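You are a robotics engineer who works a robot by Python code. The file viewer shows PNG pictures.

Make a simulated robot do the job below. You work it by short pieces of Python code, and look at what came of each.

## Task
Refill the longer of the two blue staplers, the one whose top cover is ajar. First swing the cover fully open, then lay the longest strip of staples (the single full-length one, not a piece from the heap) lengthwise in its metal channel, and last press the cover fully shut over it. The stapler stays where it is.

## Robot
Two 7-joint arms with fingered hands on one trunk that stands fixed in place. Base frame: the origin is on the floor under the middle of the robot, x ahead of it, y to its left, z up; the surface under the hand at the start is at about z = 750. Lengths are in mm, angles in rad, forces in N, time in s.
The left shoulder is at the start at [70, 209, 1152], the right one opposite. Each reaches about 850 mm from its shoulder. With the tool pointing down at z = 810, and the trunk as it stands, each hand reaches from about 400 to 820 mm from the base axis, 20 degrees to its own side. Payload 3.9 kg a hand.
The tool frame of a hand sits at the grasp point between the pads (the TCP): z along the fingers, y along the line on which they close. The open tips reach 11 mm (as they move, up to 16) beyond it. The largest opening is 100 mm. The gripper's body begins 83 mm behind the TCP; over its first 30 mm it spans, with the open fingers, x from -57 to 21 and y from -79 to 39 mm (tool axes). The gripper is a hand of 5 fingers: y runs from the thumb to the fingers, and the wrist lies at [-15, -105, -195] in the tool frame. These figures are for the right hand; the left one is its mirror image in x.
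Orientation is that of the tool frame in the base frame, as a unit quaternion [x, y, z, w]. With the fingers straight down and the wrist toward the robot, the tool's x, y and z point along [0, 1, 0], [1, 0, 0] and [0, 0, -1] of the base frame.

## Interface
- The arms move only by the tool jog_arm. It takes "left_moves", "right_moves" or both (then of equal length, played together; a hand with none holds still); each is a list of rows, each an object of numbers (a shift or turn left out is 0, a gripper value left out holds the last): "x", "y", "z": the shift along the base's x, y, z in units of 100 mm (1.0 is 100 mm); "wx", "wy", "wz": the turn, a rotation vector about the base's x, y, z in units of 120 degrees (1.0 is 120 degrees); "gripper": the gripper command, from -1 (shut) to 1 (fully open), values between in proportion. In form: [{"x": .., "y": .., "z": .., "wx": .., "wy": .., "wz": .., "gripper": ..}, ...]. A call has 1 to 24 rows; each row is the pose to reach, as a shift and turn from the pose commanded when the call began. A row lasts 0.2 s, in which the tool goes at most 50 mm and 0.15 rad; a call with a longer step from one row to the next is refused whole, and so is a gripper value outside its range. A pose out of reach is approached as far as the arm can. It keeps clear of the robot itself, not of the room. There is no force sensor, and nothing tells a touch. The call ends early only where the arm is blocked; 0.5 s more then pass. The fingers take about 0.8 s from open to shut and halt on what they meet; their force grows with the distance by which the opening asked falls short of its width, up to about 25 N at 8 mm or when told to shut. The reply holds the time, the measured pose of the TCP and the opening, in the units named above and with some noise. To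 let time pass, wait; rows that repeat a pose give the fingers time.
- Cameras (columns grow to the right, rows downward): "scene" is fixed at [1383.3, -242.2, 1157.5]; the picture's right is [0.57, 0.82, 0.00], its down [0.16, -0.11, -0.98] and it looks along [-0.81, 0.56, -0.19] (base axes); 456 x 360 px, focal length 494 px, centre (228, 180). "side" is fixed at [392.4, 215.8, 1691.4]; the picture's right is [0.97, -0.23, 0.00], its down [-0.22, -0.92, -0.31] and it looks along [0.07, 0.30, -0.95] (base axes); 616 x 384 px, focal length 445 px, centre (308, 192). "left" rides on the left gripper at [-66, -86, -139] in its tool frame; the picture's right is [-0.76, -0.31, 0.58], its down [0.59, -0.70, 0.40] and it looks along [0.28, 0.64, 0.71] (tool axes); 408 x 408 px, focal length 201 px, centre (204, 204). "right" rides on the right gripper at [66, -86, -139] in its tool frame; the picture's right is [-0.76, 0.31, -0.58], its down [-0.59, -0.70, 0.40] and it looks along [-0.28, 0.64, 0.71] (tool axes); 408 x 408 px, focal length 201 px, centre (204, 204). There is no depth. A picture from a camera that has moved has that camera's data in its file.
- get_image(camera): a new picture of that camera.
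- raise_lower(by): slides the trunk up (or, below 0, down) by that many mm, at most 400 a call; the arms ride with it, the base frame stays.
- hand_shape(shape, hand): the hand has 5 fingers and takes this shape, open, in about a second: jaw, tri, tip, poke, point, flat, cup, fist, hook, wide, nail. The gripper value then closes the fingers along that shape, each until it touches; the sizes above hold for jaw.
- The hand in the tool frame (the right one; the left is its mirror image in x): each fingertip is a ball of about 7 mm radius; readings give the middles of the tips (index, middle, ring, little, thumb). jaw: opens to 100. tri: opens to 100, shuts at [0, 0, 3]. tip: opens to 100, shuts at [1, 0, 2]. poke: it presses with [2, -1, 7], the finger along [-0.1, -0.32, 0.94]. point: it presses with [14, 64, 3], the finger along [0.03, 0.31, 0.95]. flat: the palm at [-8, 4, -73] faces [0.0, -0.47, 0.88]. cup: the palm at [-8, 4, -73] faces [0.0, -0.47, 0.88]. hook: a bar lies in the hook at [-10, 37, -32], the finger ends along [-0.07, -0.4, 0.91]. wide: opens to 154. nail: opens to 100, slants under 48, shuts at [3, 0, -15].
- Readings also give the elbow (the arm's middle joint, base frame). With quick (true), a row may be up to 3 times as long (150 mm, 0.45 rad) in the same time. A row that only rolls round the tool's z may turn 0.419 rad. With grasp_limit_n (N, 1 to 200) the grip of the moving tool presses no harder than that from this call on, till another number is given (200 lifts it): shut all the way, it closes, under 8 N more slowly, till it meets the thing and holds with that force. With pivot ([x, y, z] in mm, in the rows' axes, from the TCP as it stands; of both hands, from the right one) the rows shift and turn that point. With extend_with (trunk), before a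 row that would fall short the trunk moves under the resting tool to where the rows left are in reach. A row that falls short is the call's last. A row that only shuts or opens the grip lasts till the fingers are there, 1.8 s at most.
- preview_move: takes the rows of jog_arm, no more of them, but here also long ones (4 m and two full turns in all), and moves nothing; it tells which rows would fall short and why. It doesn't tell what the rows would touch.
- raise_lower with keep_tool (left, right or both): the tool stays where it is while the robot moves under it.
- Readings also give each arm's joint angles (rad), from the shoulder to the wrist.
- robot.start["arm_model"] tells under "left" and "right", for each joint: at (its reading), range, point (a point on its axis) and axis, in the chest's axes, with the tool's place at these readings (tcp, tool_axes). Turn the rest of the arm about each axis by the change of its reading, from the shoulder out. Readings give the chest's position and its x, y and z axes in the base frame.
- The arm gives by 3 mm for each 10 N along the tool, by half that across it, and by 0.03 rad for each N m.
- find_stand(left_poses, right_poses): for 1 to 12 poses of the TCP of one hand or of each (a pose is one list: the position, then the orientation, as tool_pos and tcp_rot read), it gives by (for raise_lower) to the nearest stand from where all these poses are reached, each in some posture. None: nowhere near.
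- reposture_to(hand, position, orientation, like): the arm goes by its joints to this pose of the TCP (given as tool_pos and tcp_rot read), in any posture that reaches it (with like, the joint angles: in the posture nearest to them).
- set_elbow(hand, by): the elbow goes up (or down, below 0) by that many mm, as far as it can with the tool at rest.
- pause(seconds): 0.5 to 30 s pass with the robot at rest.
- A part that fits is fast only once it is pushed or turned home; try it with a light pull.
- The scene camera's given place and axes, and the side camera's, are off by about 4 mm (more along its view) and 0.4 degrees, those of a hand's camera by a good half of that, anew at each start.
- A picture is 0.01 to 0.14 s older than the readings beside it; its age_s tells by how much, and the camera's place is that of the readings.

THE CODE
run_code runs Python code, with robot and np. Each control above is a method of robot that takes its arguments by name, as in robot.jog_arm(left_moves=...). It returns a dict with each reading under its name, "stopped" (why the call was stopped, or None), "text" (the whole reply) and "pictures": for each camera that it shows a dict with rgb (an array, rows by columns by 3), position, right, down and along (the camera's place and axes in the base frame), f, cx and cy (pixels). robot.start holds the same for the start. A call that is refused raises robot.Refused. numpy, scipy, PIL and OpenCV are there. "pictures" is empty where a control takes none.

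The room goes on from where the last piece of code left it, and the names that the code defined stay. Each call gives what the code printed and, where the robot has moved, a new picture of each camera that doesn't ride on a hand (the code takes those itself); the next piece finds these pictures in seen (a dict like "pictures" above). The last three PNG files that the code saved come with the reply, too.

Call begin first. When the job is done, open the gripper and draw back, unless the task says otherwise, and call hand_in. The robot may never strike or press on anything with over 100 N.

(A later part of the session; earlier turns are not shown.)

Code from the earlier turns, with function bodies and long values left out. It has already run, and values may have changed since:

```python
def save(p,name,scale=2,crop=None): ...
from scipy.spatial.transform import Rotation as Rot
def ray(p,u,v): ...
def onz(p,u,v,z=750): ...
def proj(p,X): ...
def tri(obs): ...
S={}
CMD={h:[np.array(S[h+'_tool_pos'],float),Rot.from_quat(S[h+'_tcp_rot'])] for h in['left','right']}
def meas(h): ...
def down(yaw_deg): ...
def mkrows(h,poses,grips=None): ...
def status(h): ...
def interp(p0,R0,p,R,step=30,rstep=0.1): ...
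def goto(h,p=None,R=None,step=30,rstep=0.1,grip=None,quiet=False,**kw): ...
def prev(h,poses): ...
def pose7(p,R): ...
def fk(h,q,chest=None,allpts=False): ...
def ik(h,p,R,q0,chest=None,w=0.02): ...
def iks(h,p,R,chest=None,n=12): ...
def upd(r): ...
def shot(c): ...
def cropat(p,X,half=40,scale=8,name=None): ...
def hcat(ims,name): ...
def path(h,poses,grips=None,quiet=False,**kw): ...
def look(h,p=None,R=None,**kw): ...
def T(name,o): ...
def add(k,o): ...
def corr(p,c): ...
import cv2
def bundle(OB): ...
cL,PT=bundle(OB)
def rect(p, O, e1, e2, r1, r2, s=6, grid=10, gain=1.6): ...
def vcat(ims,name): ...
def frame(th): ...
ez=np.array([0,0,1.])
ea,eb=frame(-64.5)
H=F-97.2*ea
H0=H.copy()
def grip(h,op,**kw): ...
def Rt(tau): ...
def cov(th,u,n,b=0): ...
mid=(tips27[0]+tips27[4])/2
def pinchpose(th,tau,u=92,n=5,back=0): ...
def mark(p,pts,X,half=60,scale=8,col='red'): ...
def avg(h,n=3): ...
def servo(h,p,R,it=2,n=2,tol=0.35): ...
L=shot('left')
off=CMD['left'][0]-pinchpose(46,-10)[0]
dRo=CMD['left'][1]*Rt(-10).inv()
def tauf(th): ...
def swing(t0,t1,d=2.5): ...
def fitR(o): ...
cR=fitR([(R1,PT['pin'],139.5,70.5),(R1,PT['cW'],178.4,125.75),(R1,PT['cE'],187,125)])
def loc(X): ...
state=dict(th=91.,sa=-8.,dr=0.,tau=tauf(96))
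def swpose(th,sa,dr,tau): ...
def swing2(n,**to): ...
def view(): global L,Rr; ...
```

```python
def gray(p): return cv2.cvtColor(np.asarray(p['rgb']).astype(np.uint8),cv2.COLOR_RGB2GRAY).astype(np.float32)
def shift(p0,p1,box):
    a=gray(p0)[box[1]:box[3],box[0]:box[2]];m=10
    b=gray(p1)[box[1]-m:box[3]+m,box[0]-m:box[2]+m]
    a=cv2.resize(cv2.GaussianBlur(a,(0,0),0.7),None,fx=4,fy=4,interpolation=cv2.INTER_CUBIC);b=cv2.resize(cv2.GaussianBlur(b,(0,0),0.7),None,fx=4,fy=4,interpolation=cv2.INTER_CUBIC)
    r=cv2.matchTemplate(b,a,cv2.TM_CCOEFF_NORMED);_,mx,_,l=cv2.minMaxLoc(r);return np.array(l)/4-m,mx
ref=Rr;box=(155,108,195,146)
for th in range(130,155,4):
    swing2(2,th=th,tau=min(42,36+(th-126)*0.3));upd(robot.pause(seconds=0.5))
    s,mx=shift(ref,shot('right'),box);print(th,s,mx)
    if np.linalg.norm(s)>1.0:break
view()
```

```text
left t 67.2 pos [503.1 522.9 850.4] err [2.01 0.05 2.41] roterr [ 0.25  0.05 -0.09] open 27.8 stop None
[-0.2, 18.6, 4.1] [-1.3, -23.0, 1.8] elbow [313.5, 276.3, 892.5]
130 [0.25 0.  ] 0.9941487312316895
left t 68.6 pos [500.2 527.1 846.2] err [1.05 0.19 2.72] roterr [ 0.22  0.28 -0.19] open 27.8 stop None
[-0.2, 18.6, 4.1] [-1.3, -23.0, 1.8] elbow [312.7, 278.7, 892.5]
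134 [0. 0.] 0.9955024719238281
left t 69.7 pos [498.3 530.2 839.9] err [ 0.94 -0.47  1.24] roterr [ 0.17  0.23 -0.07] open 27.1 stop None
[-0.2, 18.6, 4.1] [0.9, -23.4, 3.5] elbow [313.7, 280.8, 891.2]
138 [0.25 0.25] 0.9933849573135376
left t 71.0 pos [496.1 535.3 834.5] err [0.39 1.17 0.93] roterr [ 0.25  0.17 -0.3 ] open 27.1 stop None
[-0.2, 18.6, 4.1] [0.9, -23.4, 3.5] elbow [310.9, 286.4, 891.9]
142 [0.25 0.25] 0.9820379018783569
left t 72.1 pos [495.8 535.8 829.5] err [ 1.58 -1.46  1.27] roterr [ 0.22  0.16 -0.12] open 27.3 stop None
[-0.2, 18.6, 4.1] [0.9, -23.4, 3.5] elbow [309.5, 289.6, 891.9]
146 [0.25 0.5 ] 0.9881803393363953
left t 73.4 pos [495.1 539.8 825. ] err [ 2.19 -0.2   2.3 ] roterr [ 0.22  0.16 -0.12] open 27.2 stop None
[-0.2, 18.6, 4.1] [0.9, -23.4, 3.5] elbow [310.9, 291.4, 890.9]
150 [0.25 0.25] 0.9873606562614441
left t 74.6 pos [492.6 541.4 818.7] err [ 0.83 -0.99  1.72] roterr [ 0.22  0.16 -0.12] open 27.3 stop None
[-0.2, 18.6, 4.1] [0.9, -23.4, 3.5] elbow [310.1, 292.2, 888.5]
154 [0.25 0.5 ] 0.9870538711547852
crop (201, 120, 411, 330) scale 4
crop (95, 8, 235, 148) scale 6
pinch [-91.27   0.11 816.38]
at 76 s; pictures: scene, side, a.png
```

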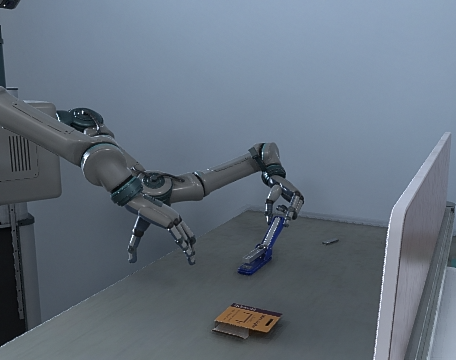

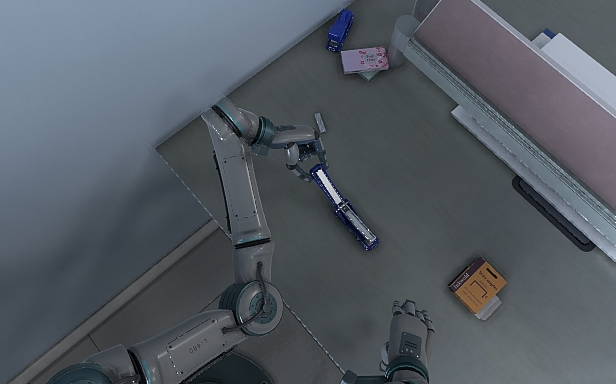

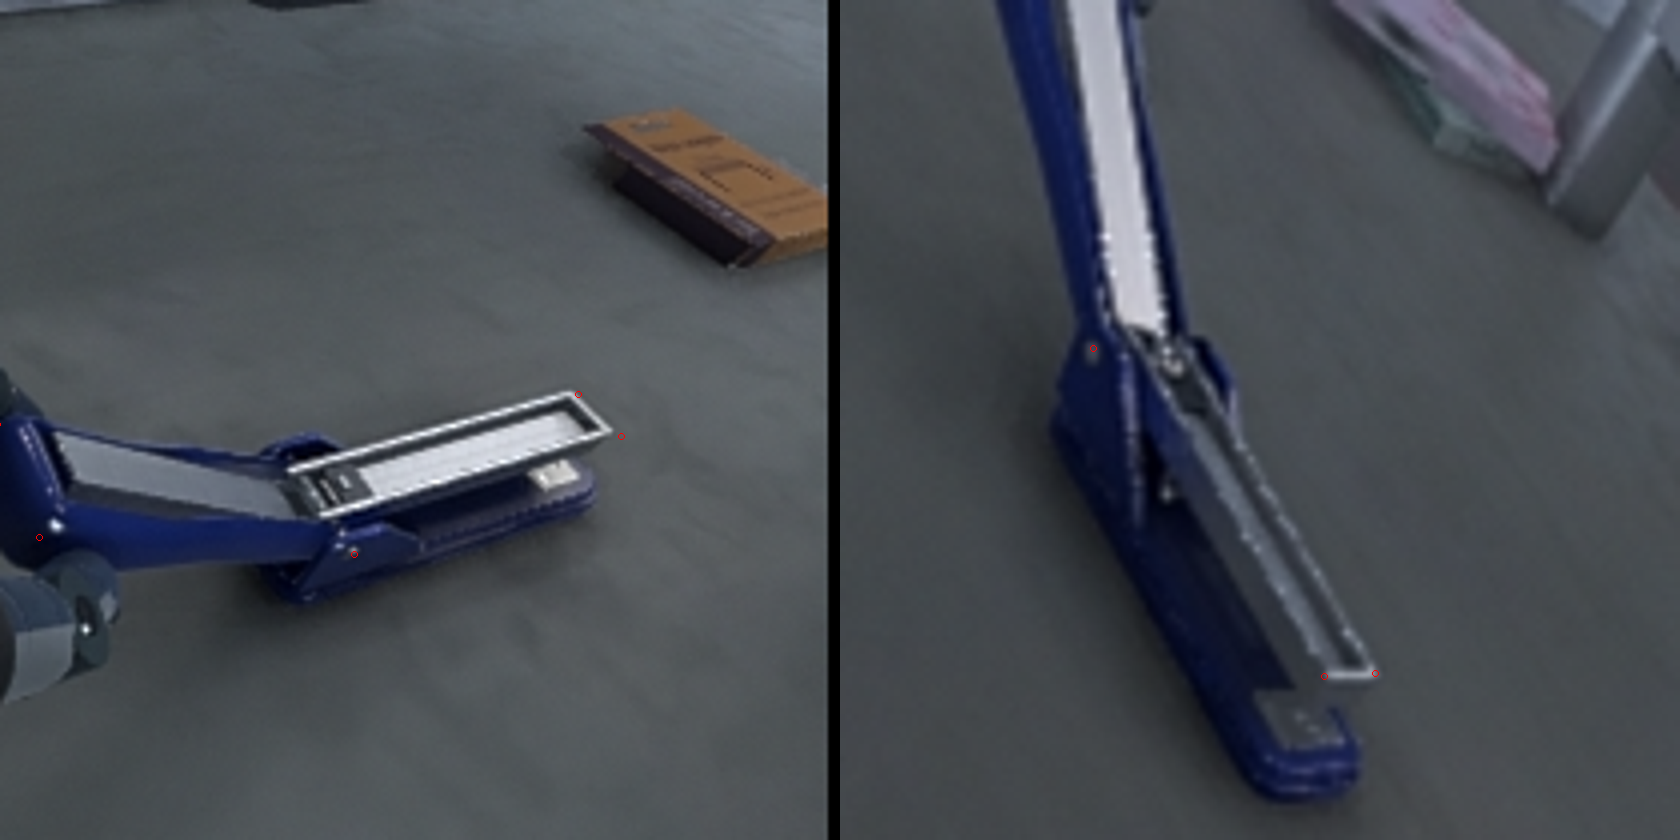

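```python
ref=Rr
for th in range(158,183,4):
    swing2(2,th=th,tau=42);upd(robot.pause(seconds=0.5))
    s,mx=shift(ref,shot('right'),box);print(th,s,mx)
    if np.linalg.norm(s)>1.0:break
view();save(L,'l.png',2)
```

```text
left t 76.5 pos [492.6 543.8 812.2] err [ 1.8  -0.62  1.11] roterr [ 0.22  0.16 -0.12] open 27.3 stop None
[-0.2, 18.6, 4.1] [0.9, -23.4, 3.5] elbow [307.1, 292.4, 893.3]
158 [0. 0.] 0.9955639243125916
left t 77.7 pos [491.5 546.3 806.6] err [1.48 0.24 1.55] roterr [ 0.22  0.16 -0.12] open 26.5 stop None
[-0.2, 18.6, 4.1] [-1.2, -22.9, 3.3] elbow [309.6, 293.6, 891.1]
162 [0.   0.25] 0.9918792247772217
left t 79.1 pos [491.7 546.7 801.5] err [ 2.29 -0.63  2.6 ] roterr [ 0.22  0.16 -0.12] open 26.5 stop None
[-0.2, 18.6, 4.1] [-1.2, -22.9, 3.3] elbow [309.6, 293.6, 891.1]
166 [0.25 0.5 ] 0.986437201499939
left t 80.4 pos [491.5 548.5 794.1] err [2.5  0.3  1.43] roterr [ 0.22  0.16 -0.12] open 27.0 stop None
[-0.2, 18.6, 4.1] [-1.2, -22.9, 3.3] elbow [307.2, 297.6, 892.8]
170 [0.25 0.5 ] 0.985287606716156
left t 81.5 pos [489.5 548.1 787.7] err [ 0.73 -0.58  1.31] roterr [ 0.22  0.16 -0.12] open 27.1 stop None
[-0.2, 18.6, 4.1] [-1.2, -22.9, 3.3] elbow [307.2, 297.6, 892.8]
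174 [0.25 0.5 ] 0.983554482460022
left t 82.7 pos [489.3 547.7 780.3] err [ 0.57 -1.06  0.21] roterr [ 0.28  0.25 -0.14] open 27.9 stop None
[-0.2, 18.6, 4.1] [0.3, -23.6, 2.0] elbow [305.0, 295.0, 887.0]
178 [0.25 0.25] 0.9871827363967896
left t 83.9 pos [490.1 548.2 776. ] err [ 1.22 -0.25  2.21] roterr [ 0.22  0.16 -0.12] open 27.9 stop None
[-0.2, 18.6, 4.1] [0.3, -23.6, 2.0] elbow [306.2, 294.0, 886.1]
182 [0.  0.5] 0.9833379983901978
crop (228, 87, 438, 297) scale 4
crop (95, 8, 235, 148) scale 6
pinch [-98.49   0.78 773.68]
at 85 s; pictures: scene, side, a.png, l.png
```

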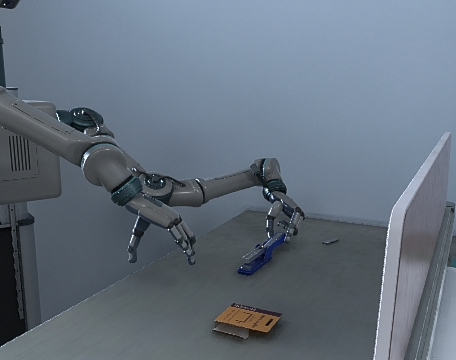

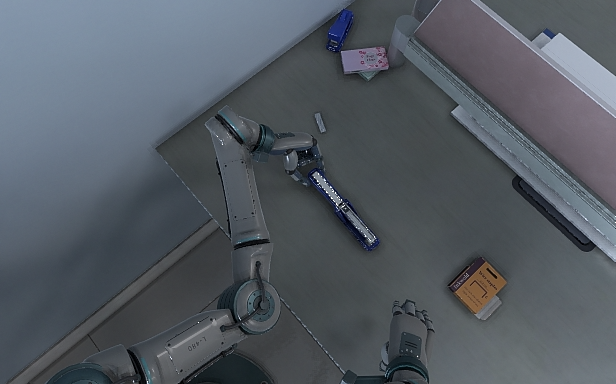

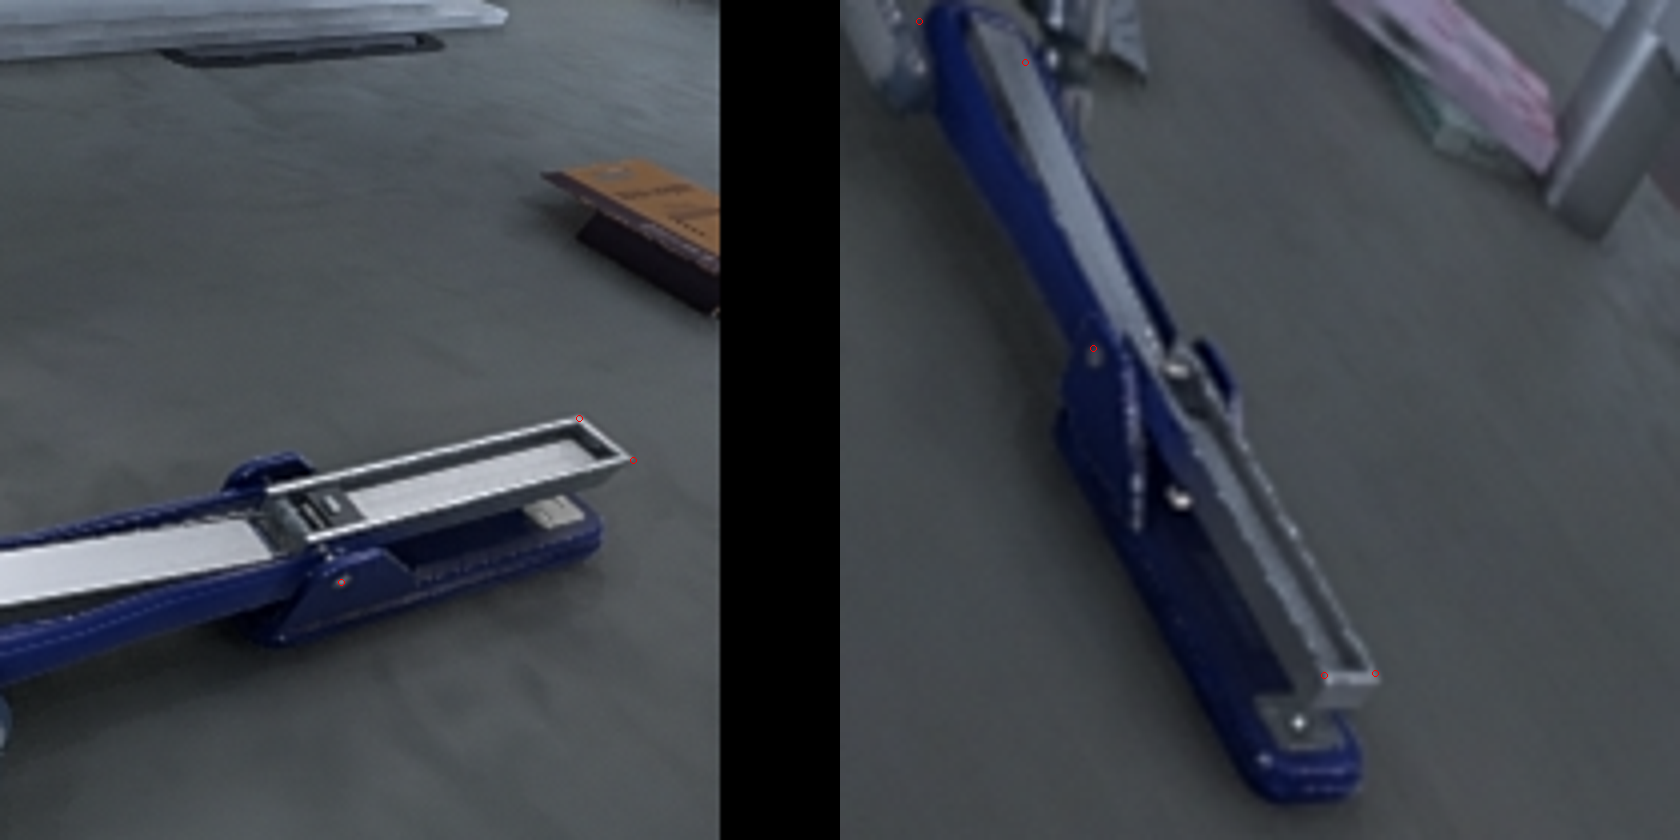

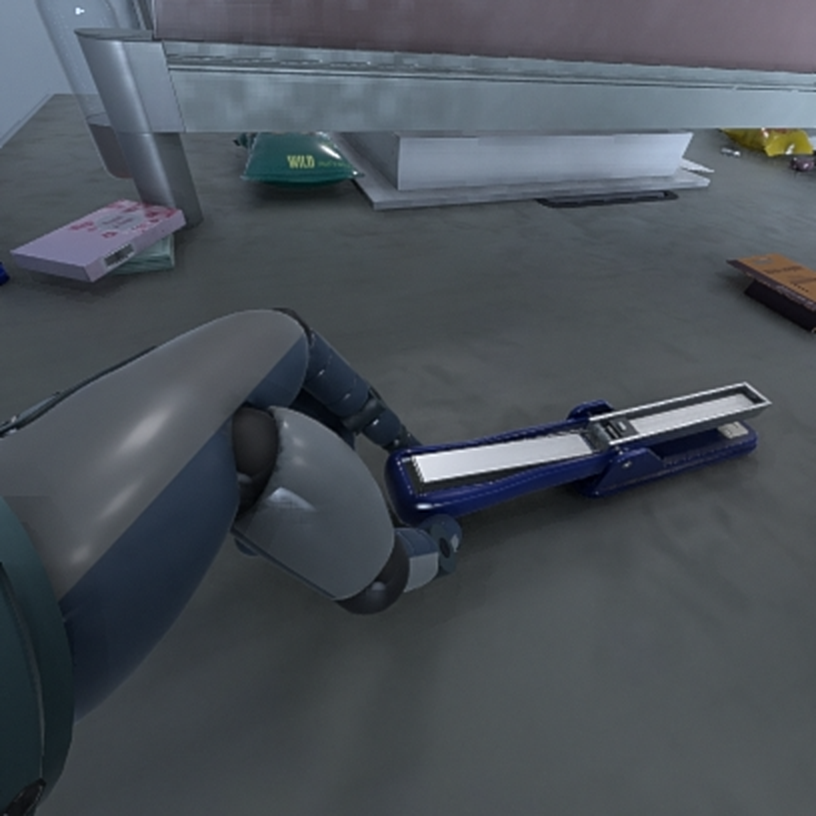

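```python
swing2(10,tau=15)
swing2(5,sa=-0.5)
view();ref=Rr
hcat([rect(corr(L,cL),H0-14*eb,ea,ez,(-120,120),(-10,70),6,gain=2)],'b.png')
```

```text
left t 87.4 pos [491.8 546.8 776.7] err [ 2.37 -0.49  2.19] roterr [-0.04 -0.08  0.17] open 27.4 stop None
[-0.2, 18.6, 4.1] [0.3, -23.6, 2.0] elbow [315.4, 234.8, 877.1]
left t 88.6 pos [495.2 540.6 775. ] err [2.54 0.08 0.49] roterr [-0.04 -0.08  0.17] open 27.7 stop None
[-0.2, 18.6, 4.1] [0.3, -23.6, 2.0] elbow [315.1, 224.9, 877.6]
crop (223, 52, 433, 262) scale 4
crop (95, 8, 235, 148) scale 6
pinch [-90.75   2.26 771.87]
at 89 s; pictures: scene, side, a.png, b.png
```

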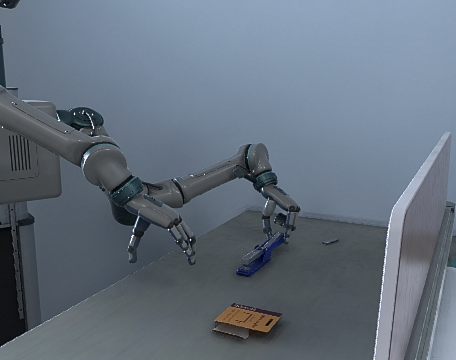

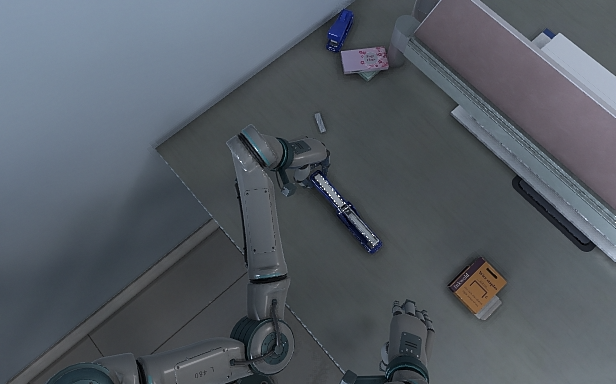

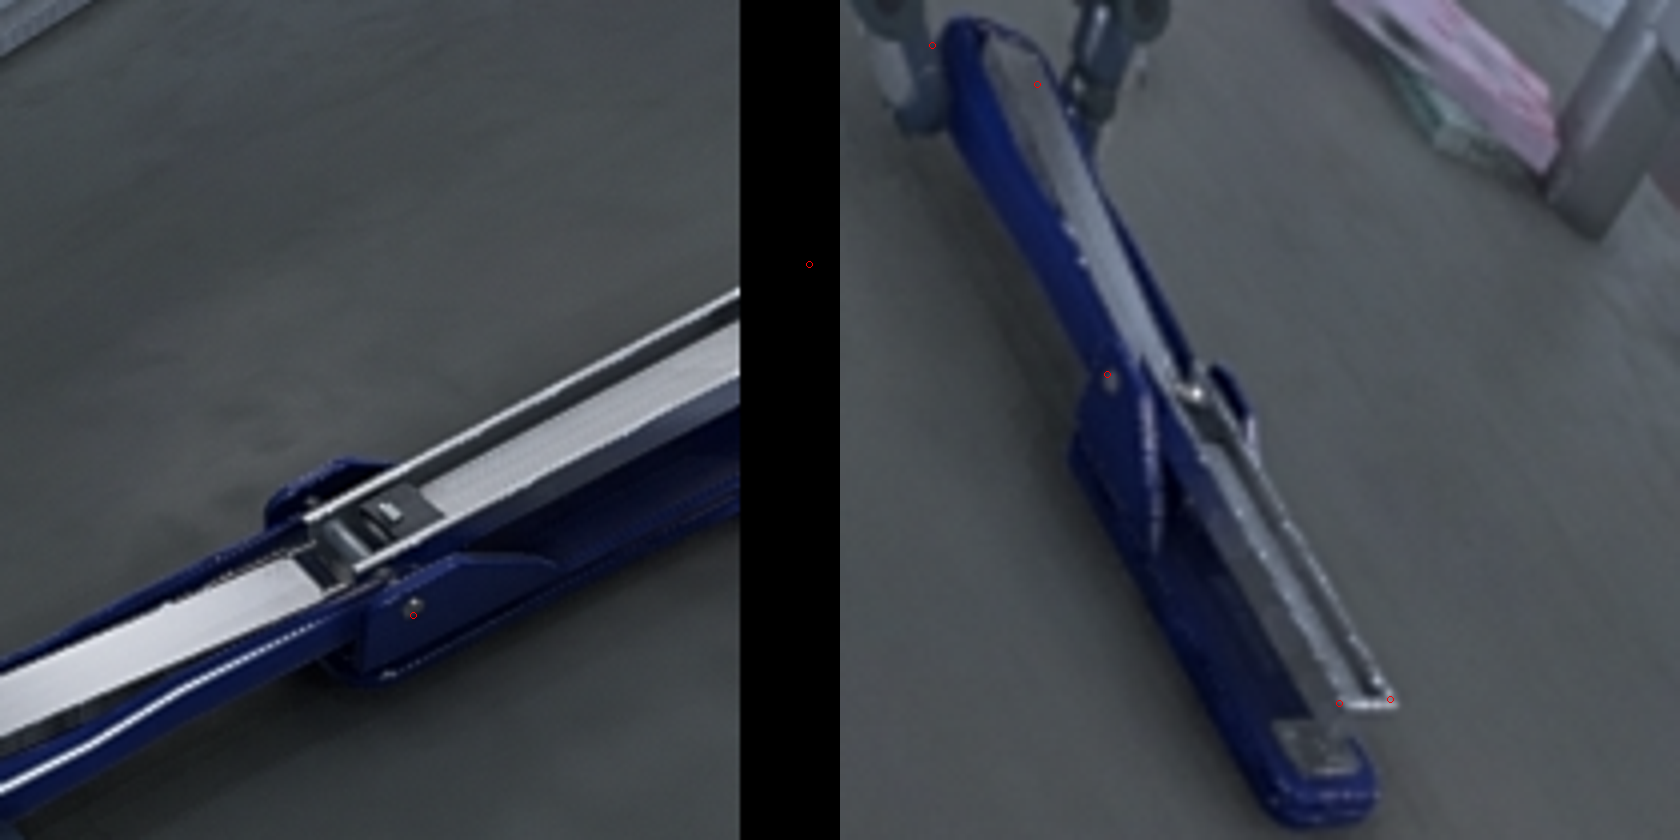

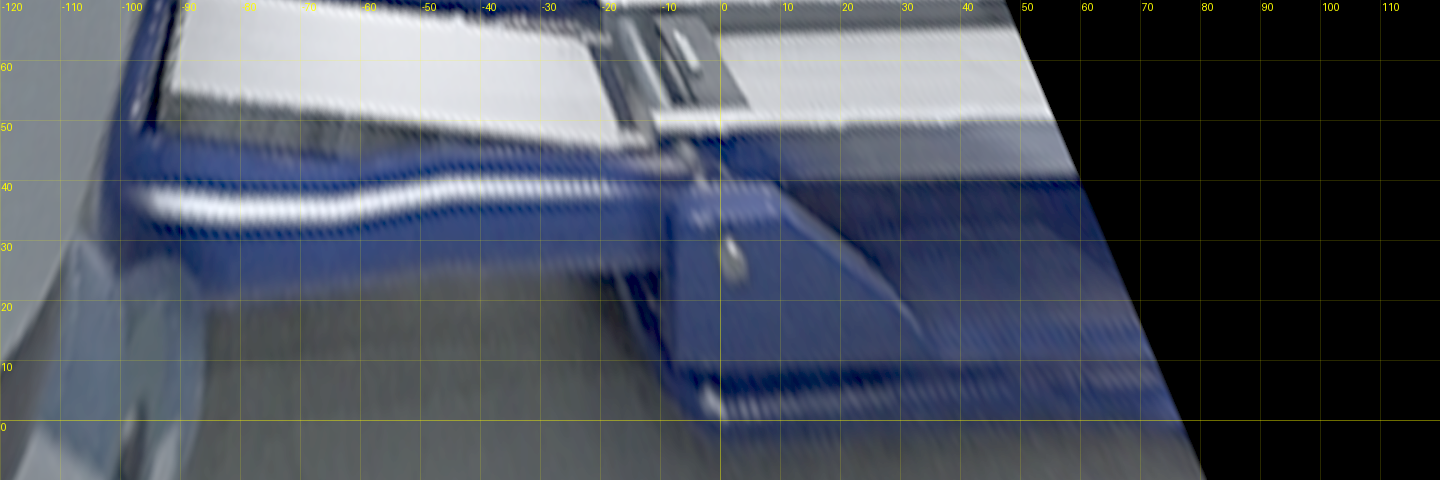

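```python
box=(158,112,198,150);box2=(112,25,140,55)
for th in range(184,191,2):
    swing2(1,th=th);upd(robot.pause(seconds=0.5));im=shot('right')
    s,mx=shift(ref,im,box);print(th,'front',s,mx,'cover',shift(ref,im,box2))
    if np.linalg.norm(s)>1.0:break
view()
```

```text
left t 89.7 pos [495.2 539.1 773. ] err [ 2.39 -1.11  1.62] roterr [-0.04 -0.08  0.17] open 27.7 stop None
[-0.2, 18.6, 4.1] [0.3, -23.6, 2.0] elbow [317.2, 225.8, 879.8]
184 front [0.75 0.25] 0.9891617298126221 cover (array([-0.25,  1.5 ]), 0.9829850196838379)
left t 90.9 pos [493.5 538.3 771. ] err [ 0.5  -1.51  2.74] roterr [-0.04 -0.08  0.17] open 27.3 stop None
[-0.2, 18.6, 4.1] [0.3, -23.6, 2.0] elbow [315.5, 228.5, 877.2]
186 front [ 1.75 -1.75] 0.9587299823760986 cover (array([-0.75,  2.5 ]), 0.9659820795059204)
crop (222, 47, 432, 257) scale 4
crop (95, 8, 235, 148) scale 6
pinch [-90.16   1.64 766.97]
at 92 s; pictures: scene, side, a.png
```

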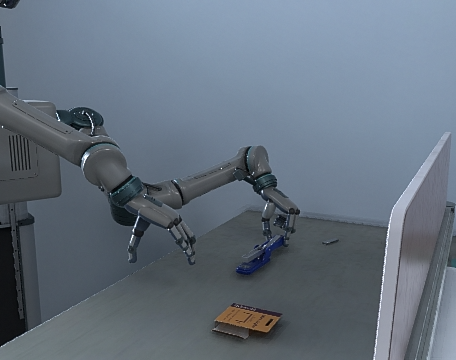

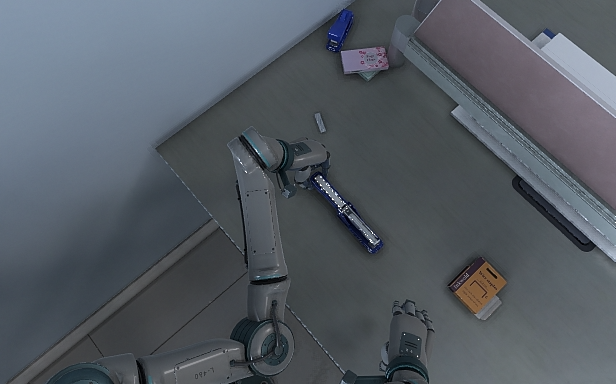

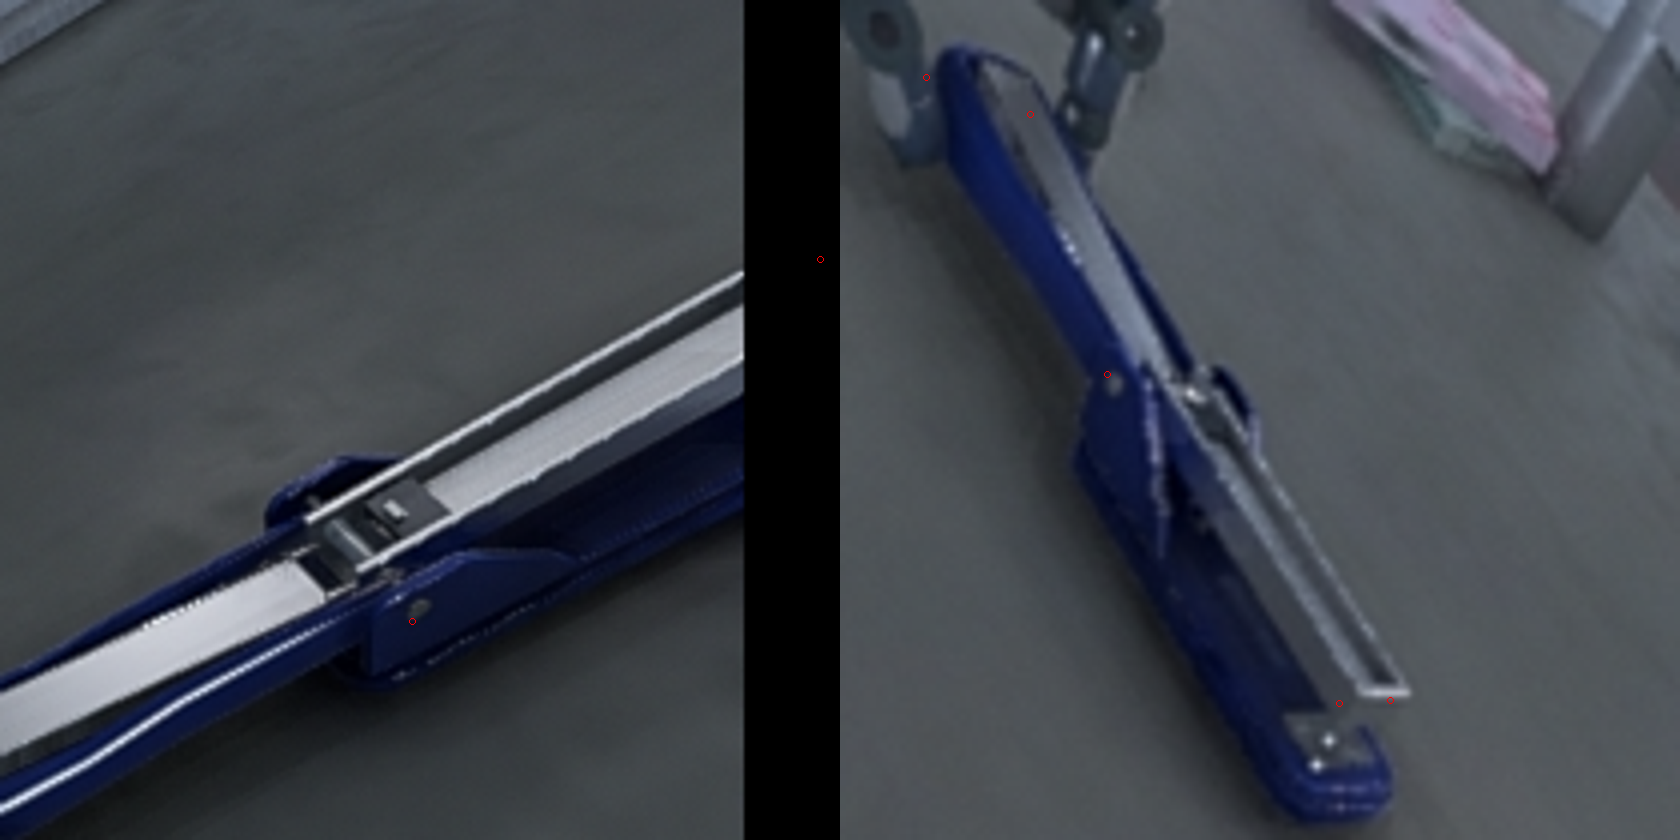

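```python
swing2(1,th=184);upd(robot.pause(seconds=0.5));print(shift(ref,shot('right'),box))
path('left',[tuple(CMD['left'])]*4,[-0.4,-0.3,-0.15,0.0]);print(S['left_fingertips'])
im=shot('right');print(shift(ref,im,box),shift(ref,im,box2))
goto('left',CMD['left'][0]+[0,0,70],step=15)
upd(robot.pause(seconds=1));Rr=shot('right');print(shift(ref,Rr,box),shift(ref,Rr,box2),S['left_elbow'],S['left_joint angles'])
cropat(Rr,H+20*ez+10*ea,80,6,'a.png')
```

```text
left t 92.3 pos [496.1 539.1 772.2] err [ 3.29 -1.11  0.82] roterr [-0.04 -0.08  0.17] open 27.3 stop None
[-1.6, 18.3, 3.9] [-0.6, -23.4, 2.8] elbow [312.3, 229.1, 881.8]
(array([1.25, 1.  ]), 0.9792835712432861)
left t 94.8 pos [496.  539.4 772. ] err [ 3.19 -0.81  0.62] roterr [-0.04 -0.08  0.17] open 50.0 stop None
[[0.6, 31.8, 4.0], [8.1, -11.7, -33.7], [23.7, -16.8, -41.1], [33.1, -15.9, -49.3], [-0.1, -33.2, 2.9]]
(array([1.  , 1.25]), 0.9880520105361938) (array([3.75, 8.75]), 0.9522922039031982)
left t 96.2 pos [495.3 539.6 842.2] err [ 2.49 -0.61  0.82] roterr [-0.04 -0.08  0.17] open 50.0 stop None
(array([1.  , 1.25]), 0.9882990717887878) (array([-2.25, -3.75]), 0.9010095000267029) [326.2, 241.0, 898.7] [1.052, 0.023, -1.977, 1.705, -1.166, 2.239, 1.604]
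crop (79, -16, 239, 144) scale 6
at 97 s; pictures: scene, side, a.png
```

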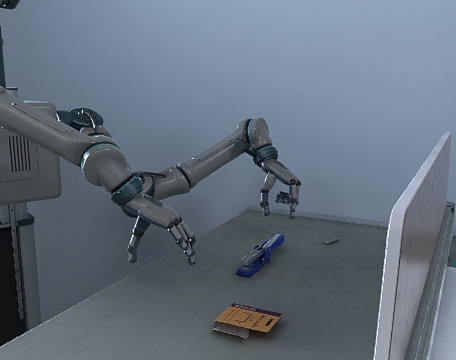

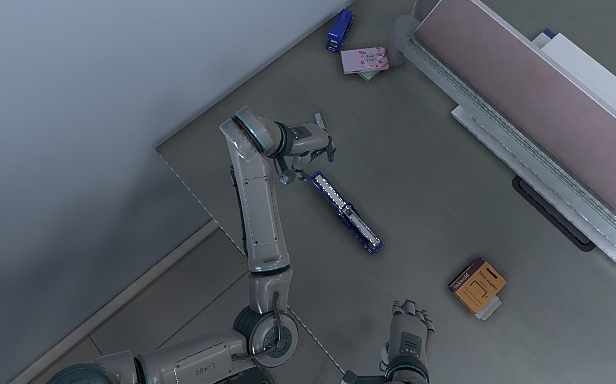

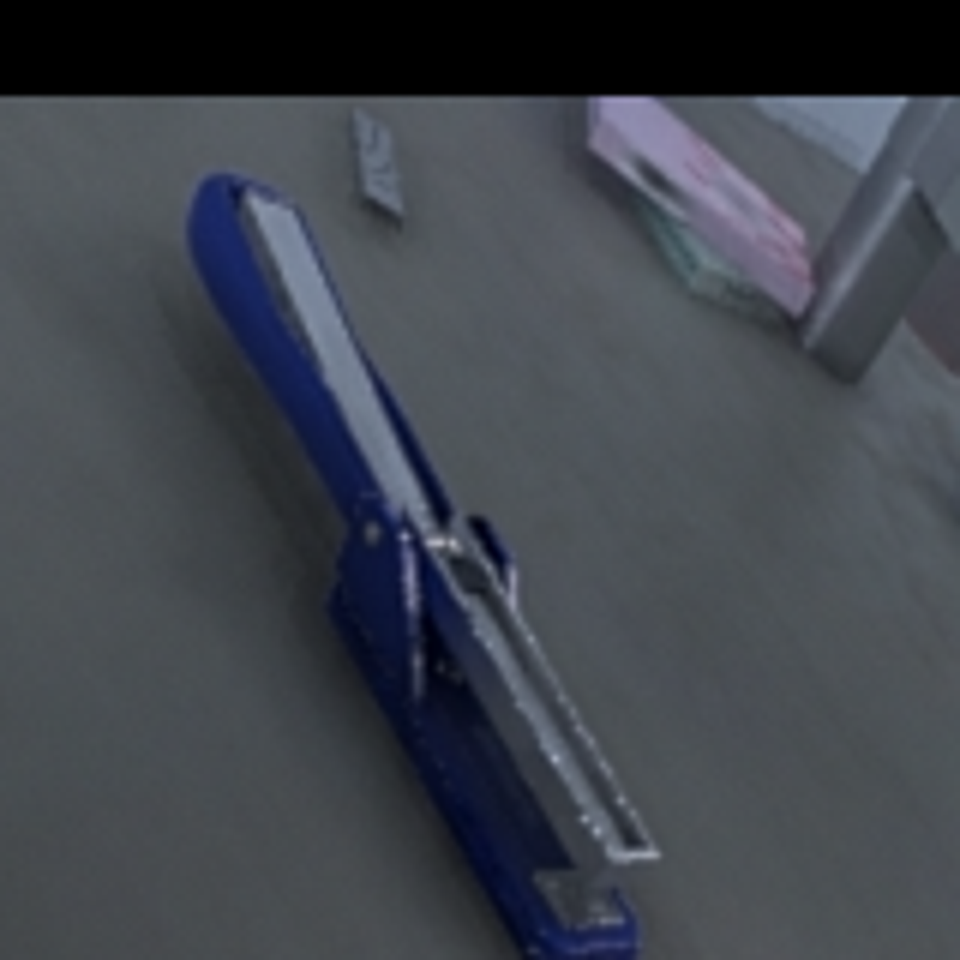

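```python
def at(a,b,z): return H0+a*ea+b*eb+(z-750)*ez
goto('left',at(-70,0,880),down(25.5))
upd(robot.hand_shape(shape='nail',hand='left'));grip('left',24)
r=upd(robot.set_elbow(hand='left',by=200));print(S['left_elbow'],S['left_joint angles'])
def look2(h,p=None,R=None,n=3,**kw):
    goto(h,p,R,**kw)
    return shot_avg(h,n)
def shot_avg(h,n=3):
    # several pictures and readings at rest, averaged
    ims=[];tp=[];tr=[]
    for i in range(n):
        upd(robot.pause(seconds=0.5));ims.append(shot(h))
    q=dict(ims[-1]);q['rgb']=np.mean([np.asarray(i['rgb'],float) for i in ims],0)
    for k in('position','right','down','along'): q[k]=np.mean([i[k] for i in ims],0)
    q['tool']=(np.mean([i['tool'][0] for i in ims],0),Rot.concatenate([i['tool'][1] for i in ims]).mean())
    q['spread']=np.std([i['position'] for i in ims],0)
    return q
goto('left',at(-10,60,860));D1=look2('left',at(10,86,815))
D2=look2('left',at(-10,40,815))
print(D1['spread'],D2['spread'],S['left_elbow'])
O=at(0,0,785.9)
vcat([rect(corr(c,cL),O,ea,eb,(-15,115),(-18,18),10,gain=1.3) for c in(D1,D2)],'a.png');save(D1,'l.png',2)
```

```text
left t 98.4 pos [504.3 519.8 880.6] err [ 1.09 -0.53  0.6 ] roterr [0.12 0.19 0.08] open 50.0 stop None
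open 24.8 [[-2.7, 18.7, -14.1], [9.0, -12.0, -32.4], [22.4, -17.6, -42.2], [33.1, -15.9, -49.3], [-2.7, -19.5, -16.4]]
[350.8, 153.4, 1091.9] [1.791, -0.29, -1.494, 1.796, -1.599, 1.438, 1.555]
left t 104.4 pos [584.9 492.  860.9] err [ 1.7 -0.   0.9] roterr [0.12 0.19 0.08] open 24.3 stop None
left t 105.3 pos [616.2 485.4 817.3] err [0.92 0.26 2.3 ] roterr [-0.04  0.16  0.08] open 24.3 stop None
left t 107.6 pos [565.2 481.9 815.2] err [ 0.05 -1.49  0.2 ] roterr [ 0.1  -0.06 -0.02] open 24.3 stop None
[0.   0.   0.05] [0.05 0.05 0.05] [349.6, 133.4, 1046.1]
at 109 s; pictures: scene, side, a.png, l.png
```

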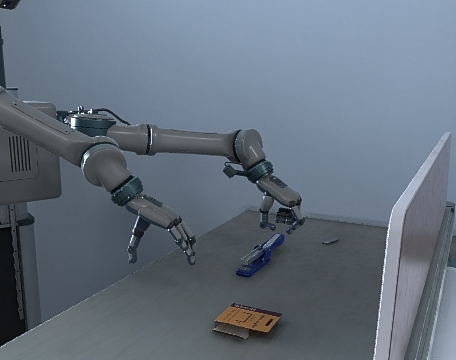

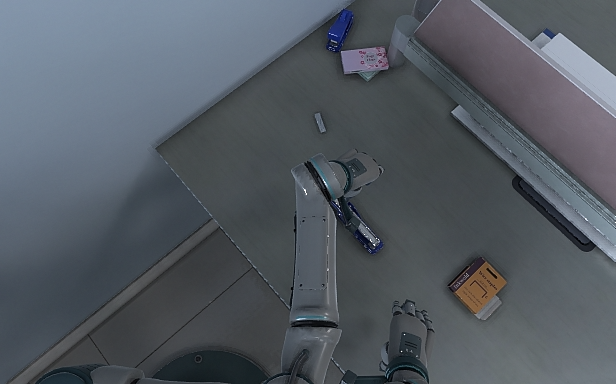

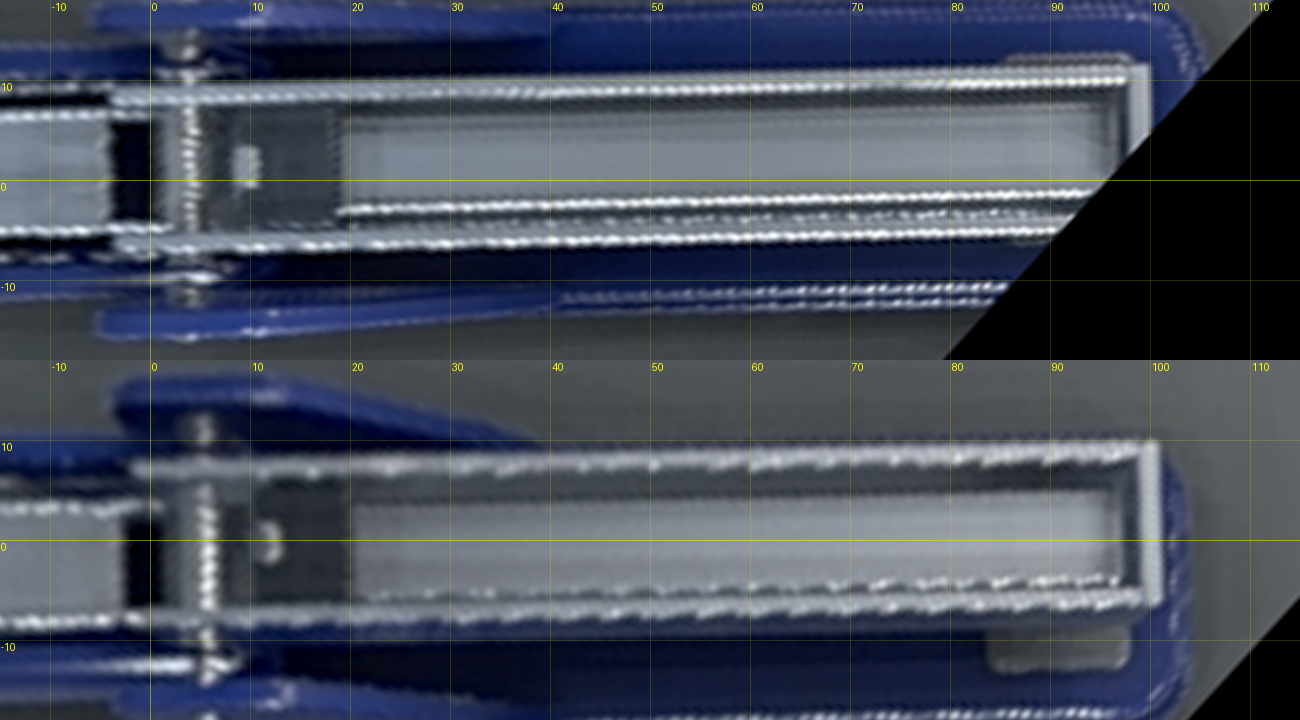

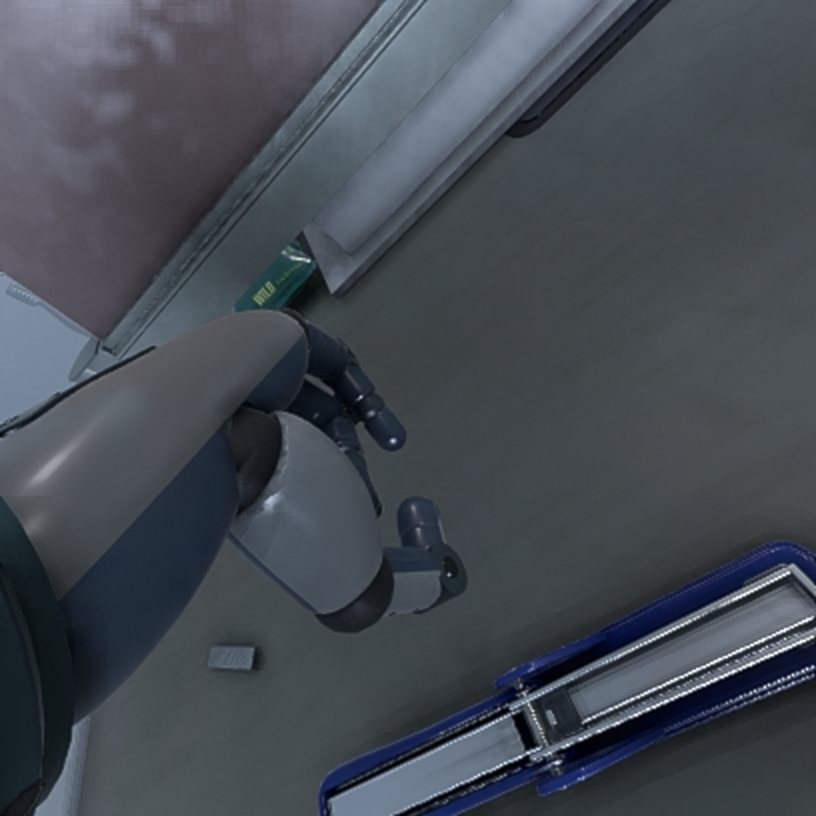

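```python
def pitched(yaw,up):
    R=down(yaw);return Rot.from_rotvec(R.apply([1,0,0])*-np.radians(up))*R
camR=np.array([66,-86,-139.])
def rview(cam,yaw,up,target):
    R=pitched(yaw,up);p=np.array(cam)-R.apply(camR)
    d=R.inv().apply(np.array(target)-cam);w=d@[-0.28,0.64,0.71]
    print('tcp',p,'z axis',R.apply([0,0,1]),'wrist',p+R.apply([-15,-105,-195]),'px',204+201*(d@[-0.76,0.31,-0.58])/w,204+201*(d@[-0.59,-0.7,0.4])/w,'depth',w);return p,R
tg=at(58,0,788)
for cam,yaw,up in [([490,215,845],55,50),([490,215,845],50,45),([510,200,845],58,50)]:
    p,R=rview(cam,yaw,up,tg)
    prev('right',interp(*CMD['right'],p,R,step=40,rstep=0.12))
```

```text
tcp [636.85 309.65 821.53] z axis [ 0.44  0.63 -0.64] wrist [524.74 123.4  866.44] px 58.25822015260991 187.45302143673476 depth 169.20677243453895
every row is in reach
right fingertips at the last pose, as now bent (base frame): [[652.0, 341.0, 863.0], [668.0, 335.0, 862.0], [681.0, 323.0, 865.0], [682.0, 299.0, 875.0], [616.0, 280.0, 775.0]]
tcp [642.83 294.45 807.52] z axis [ 0.45  0.54 -0.71] wrist [517.96 122.31 871.16] px 50.873894879607406 158.75300299267192 depth 164.02497068644294
every row is in reach
right fingertips at the last pose, as now bent (base frame): [[663.0, 328.0, 846.0], [679.0, 320.0, 844.0], [690.0, 307.0, 847.0], [690.0, 284.0, 859.0], [618.0, 264.0, 764.0]]
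tcp [651.69 302.21 821.53] z axis [ 0.41  0.65 -0.64] wrist [549.49 110.34 866.44] px 43.984666550710585 176.44855693923523 depth 169.52214726699904
every row is in reach
right fingertips at the last pose, as now bent (base frame): [[665.0, 335.0, 863.0], [682.0, 330.0, 862.0], [695.0, 318.0, 865.0], [697.0, 294.0, 875.0], [633.0, 272.0, 775.0]]
at 109 s; pictures: scene, side
```

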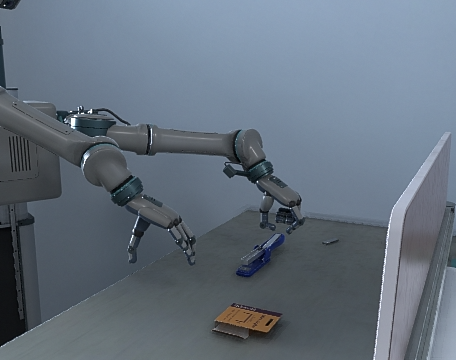

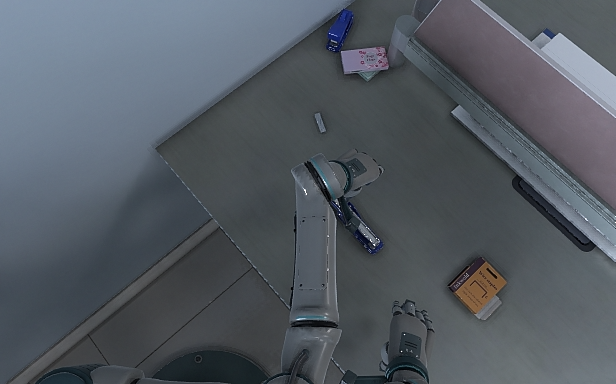

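```python
upd(robot.hand_shape(shape='fist',hand='right'))
pR,RR=rview([490,215,845],55,50,tg)
goto('right',[590,240,850],pitched(56,25));goto('right',pR,RR)
print(S['right_elbow'],S['right_fingertips'])
goto('left',at(58,0,825));grip('left',13)
upd(robot.pause(seconds=0.5));Rr=shot('right');save(Rr,'r.png',2)
ims=[rect(corr(Rr,cR),at(58,0,825),eb,ez,(-50,50),(-50,50),8,gain=2)]
upd(robot.hand_shape(shape='tip',hand='left'));grip('left',13)
upd(robot.pause(seconds=0.5));Rr2=shot('right')
def upright(p,X,half=40,s=10,gain=1.8):
    d=np.asarray(X)-p['position'];d/=np.linalg.norm(d);e1=np.cross(d,ez);e1/=np.linalg.norm(e1);e2=np.cross(e1,d)
    return rect(p,X,e1,e2,(-half,half),(-half,half),s,gain=gain)
hcat([upright(corr(q,cR),at(58,0,830),50,8) for q in(Rr,Rr2)],'a.png')
```

```text
tcp [636.85 309.65 821.53] z axis [ 0.44  0.63 -0.64] wrist [524.74 123.4  866.44] px 58.25822015260991 187.45302143673476 depth 169.20677243453895
right t 112.2 pos [588.8 238.2 848.4] err [-1.2 -1.8 -1.6] roterr [-0.    0.02  0.07] open 0.0 stop None
right t 113.7 pos [635.6 310.1 821.5] err [-1.25  0.45 -0.03] roterr [ 0.02  0.03 -0.05] open 0.0 stop None
[341.5, -111.4, 1026.9] [[4.4, -16.5, -43.8], [-9.7, -19.0, -45.8], [-23.2, -22.5, -51.1], [-33.7, -19.8, -55.2], [21.2, 17.2, -16.3]]
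left t 116.0 pos [560.6 404.2 826.3] err [ 2.28 -0.59  1.3 ] roterr [ 0.16  0.04 -0.02] open 24.3 stop None
open 12.6 [[-4.2, 13.5, -15.0], [9.0, -11.9, -33.7], [22.5, -16.5, -42.1], [33.6, -16.3, -50.3], [-2.5, -14.2, -15.6]]
open 15.3 [[-1.5, 13.2, 4.0], [9.0, -12.9, -32.3], [24.4, -16.8, -41.2], [33.6, -16.2, -47.8], [0.2, -13.9, 2.6]]
at 122 s; pictures: scene, side, r.png, a.png
```

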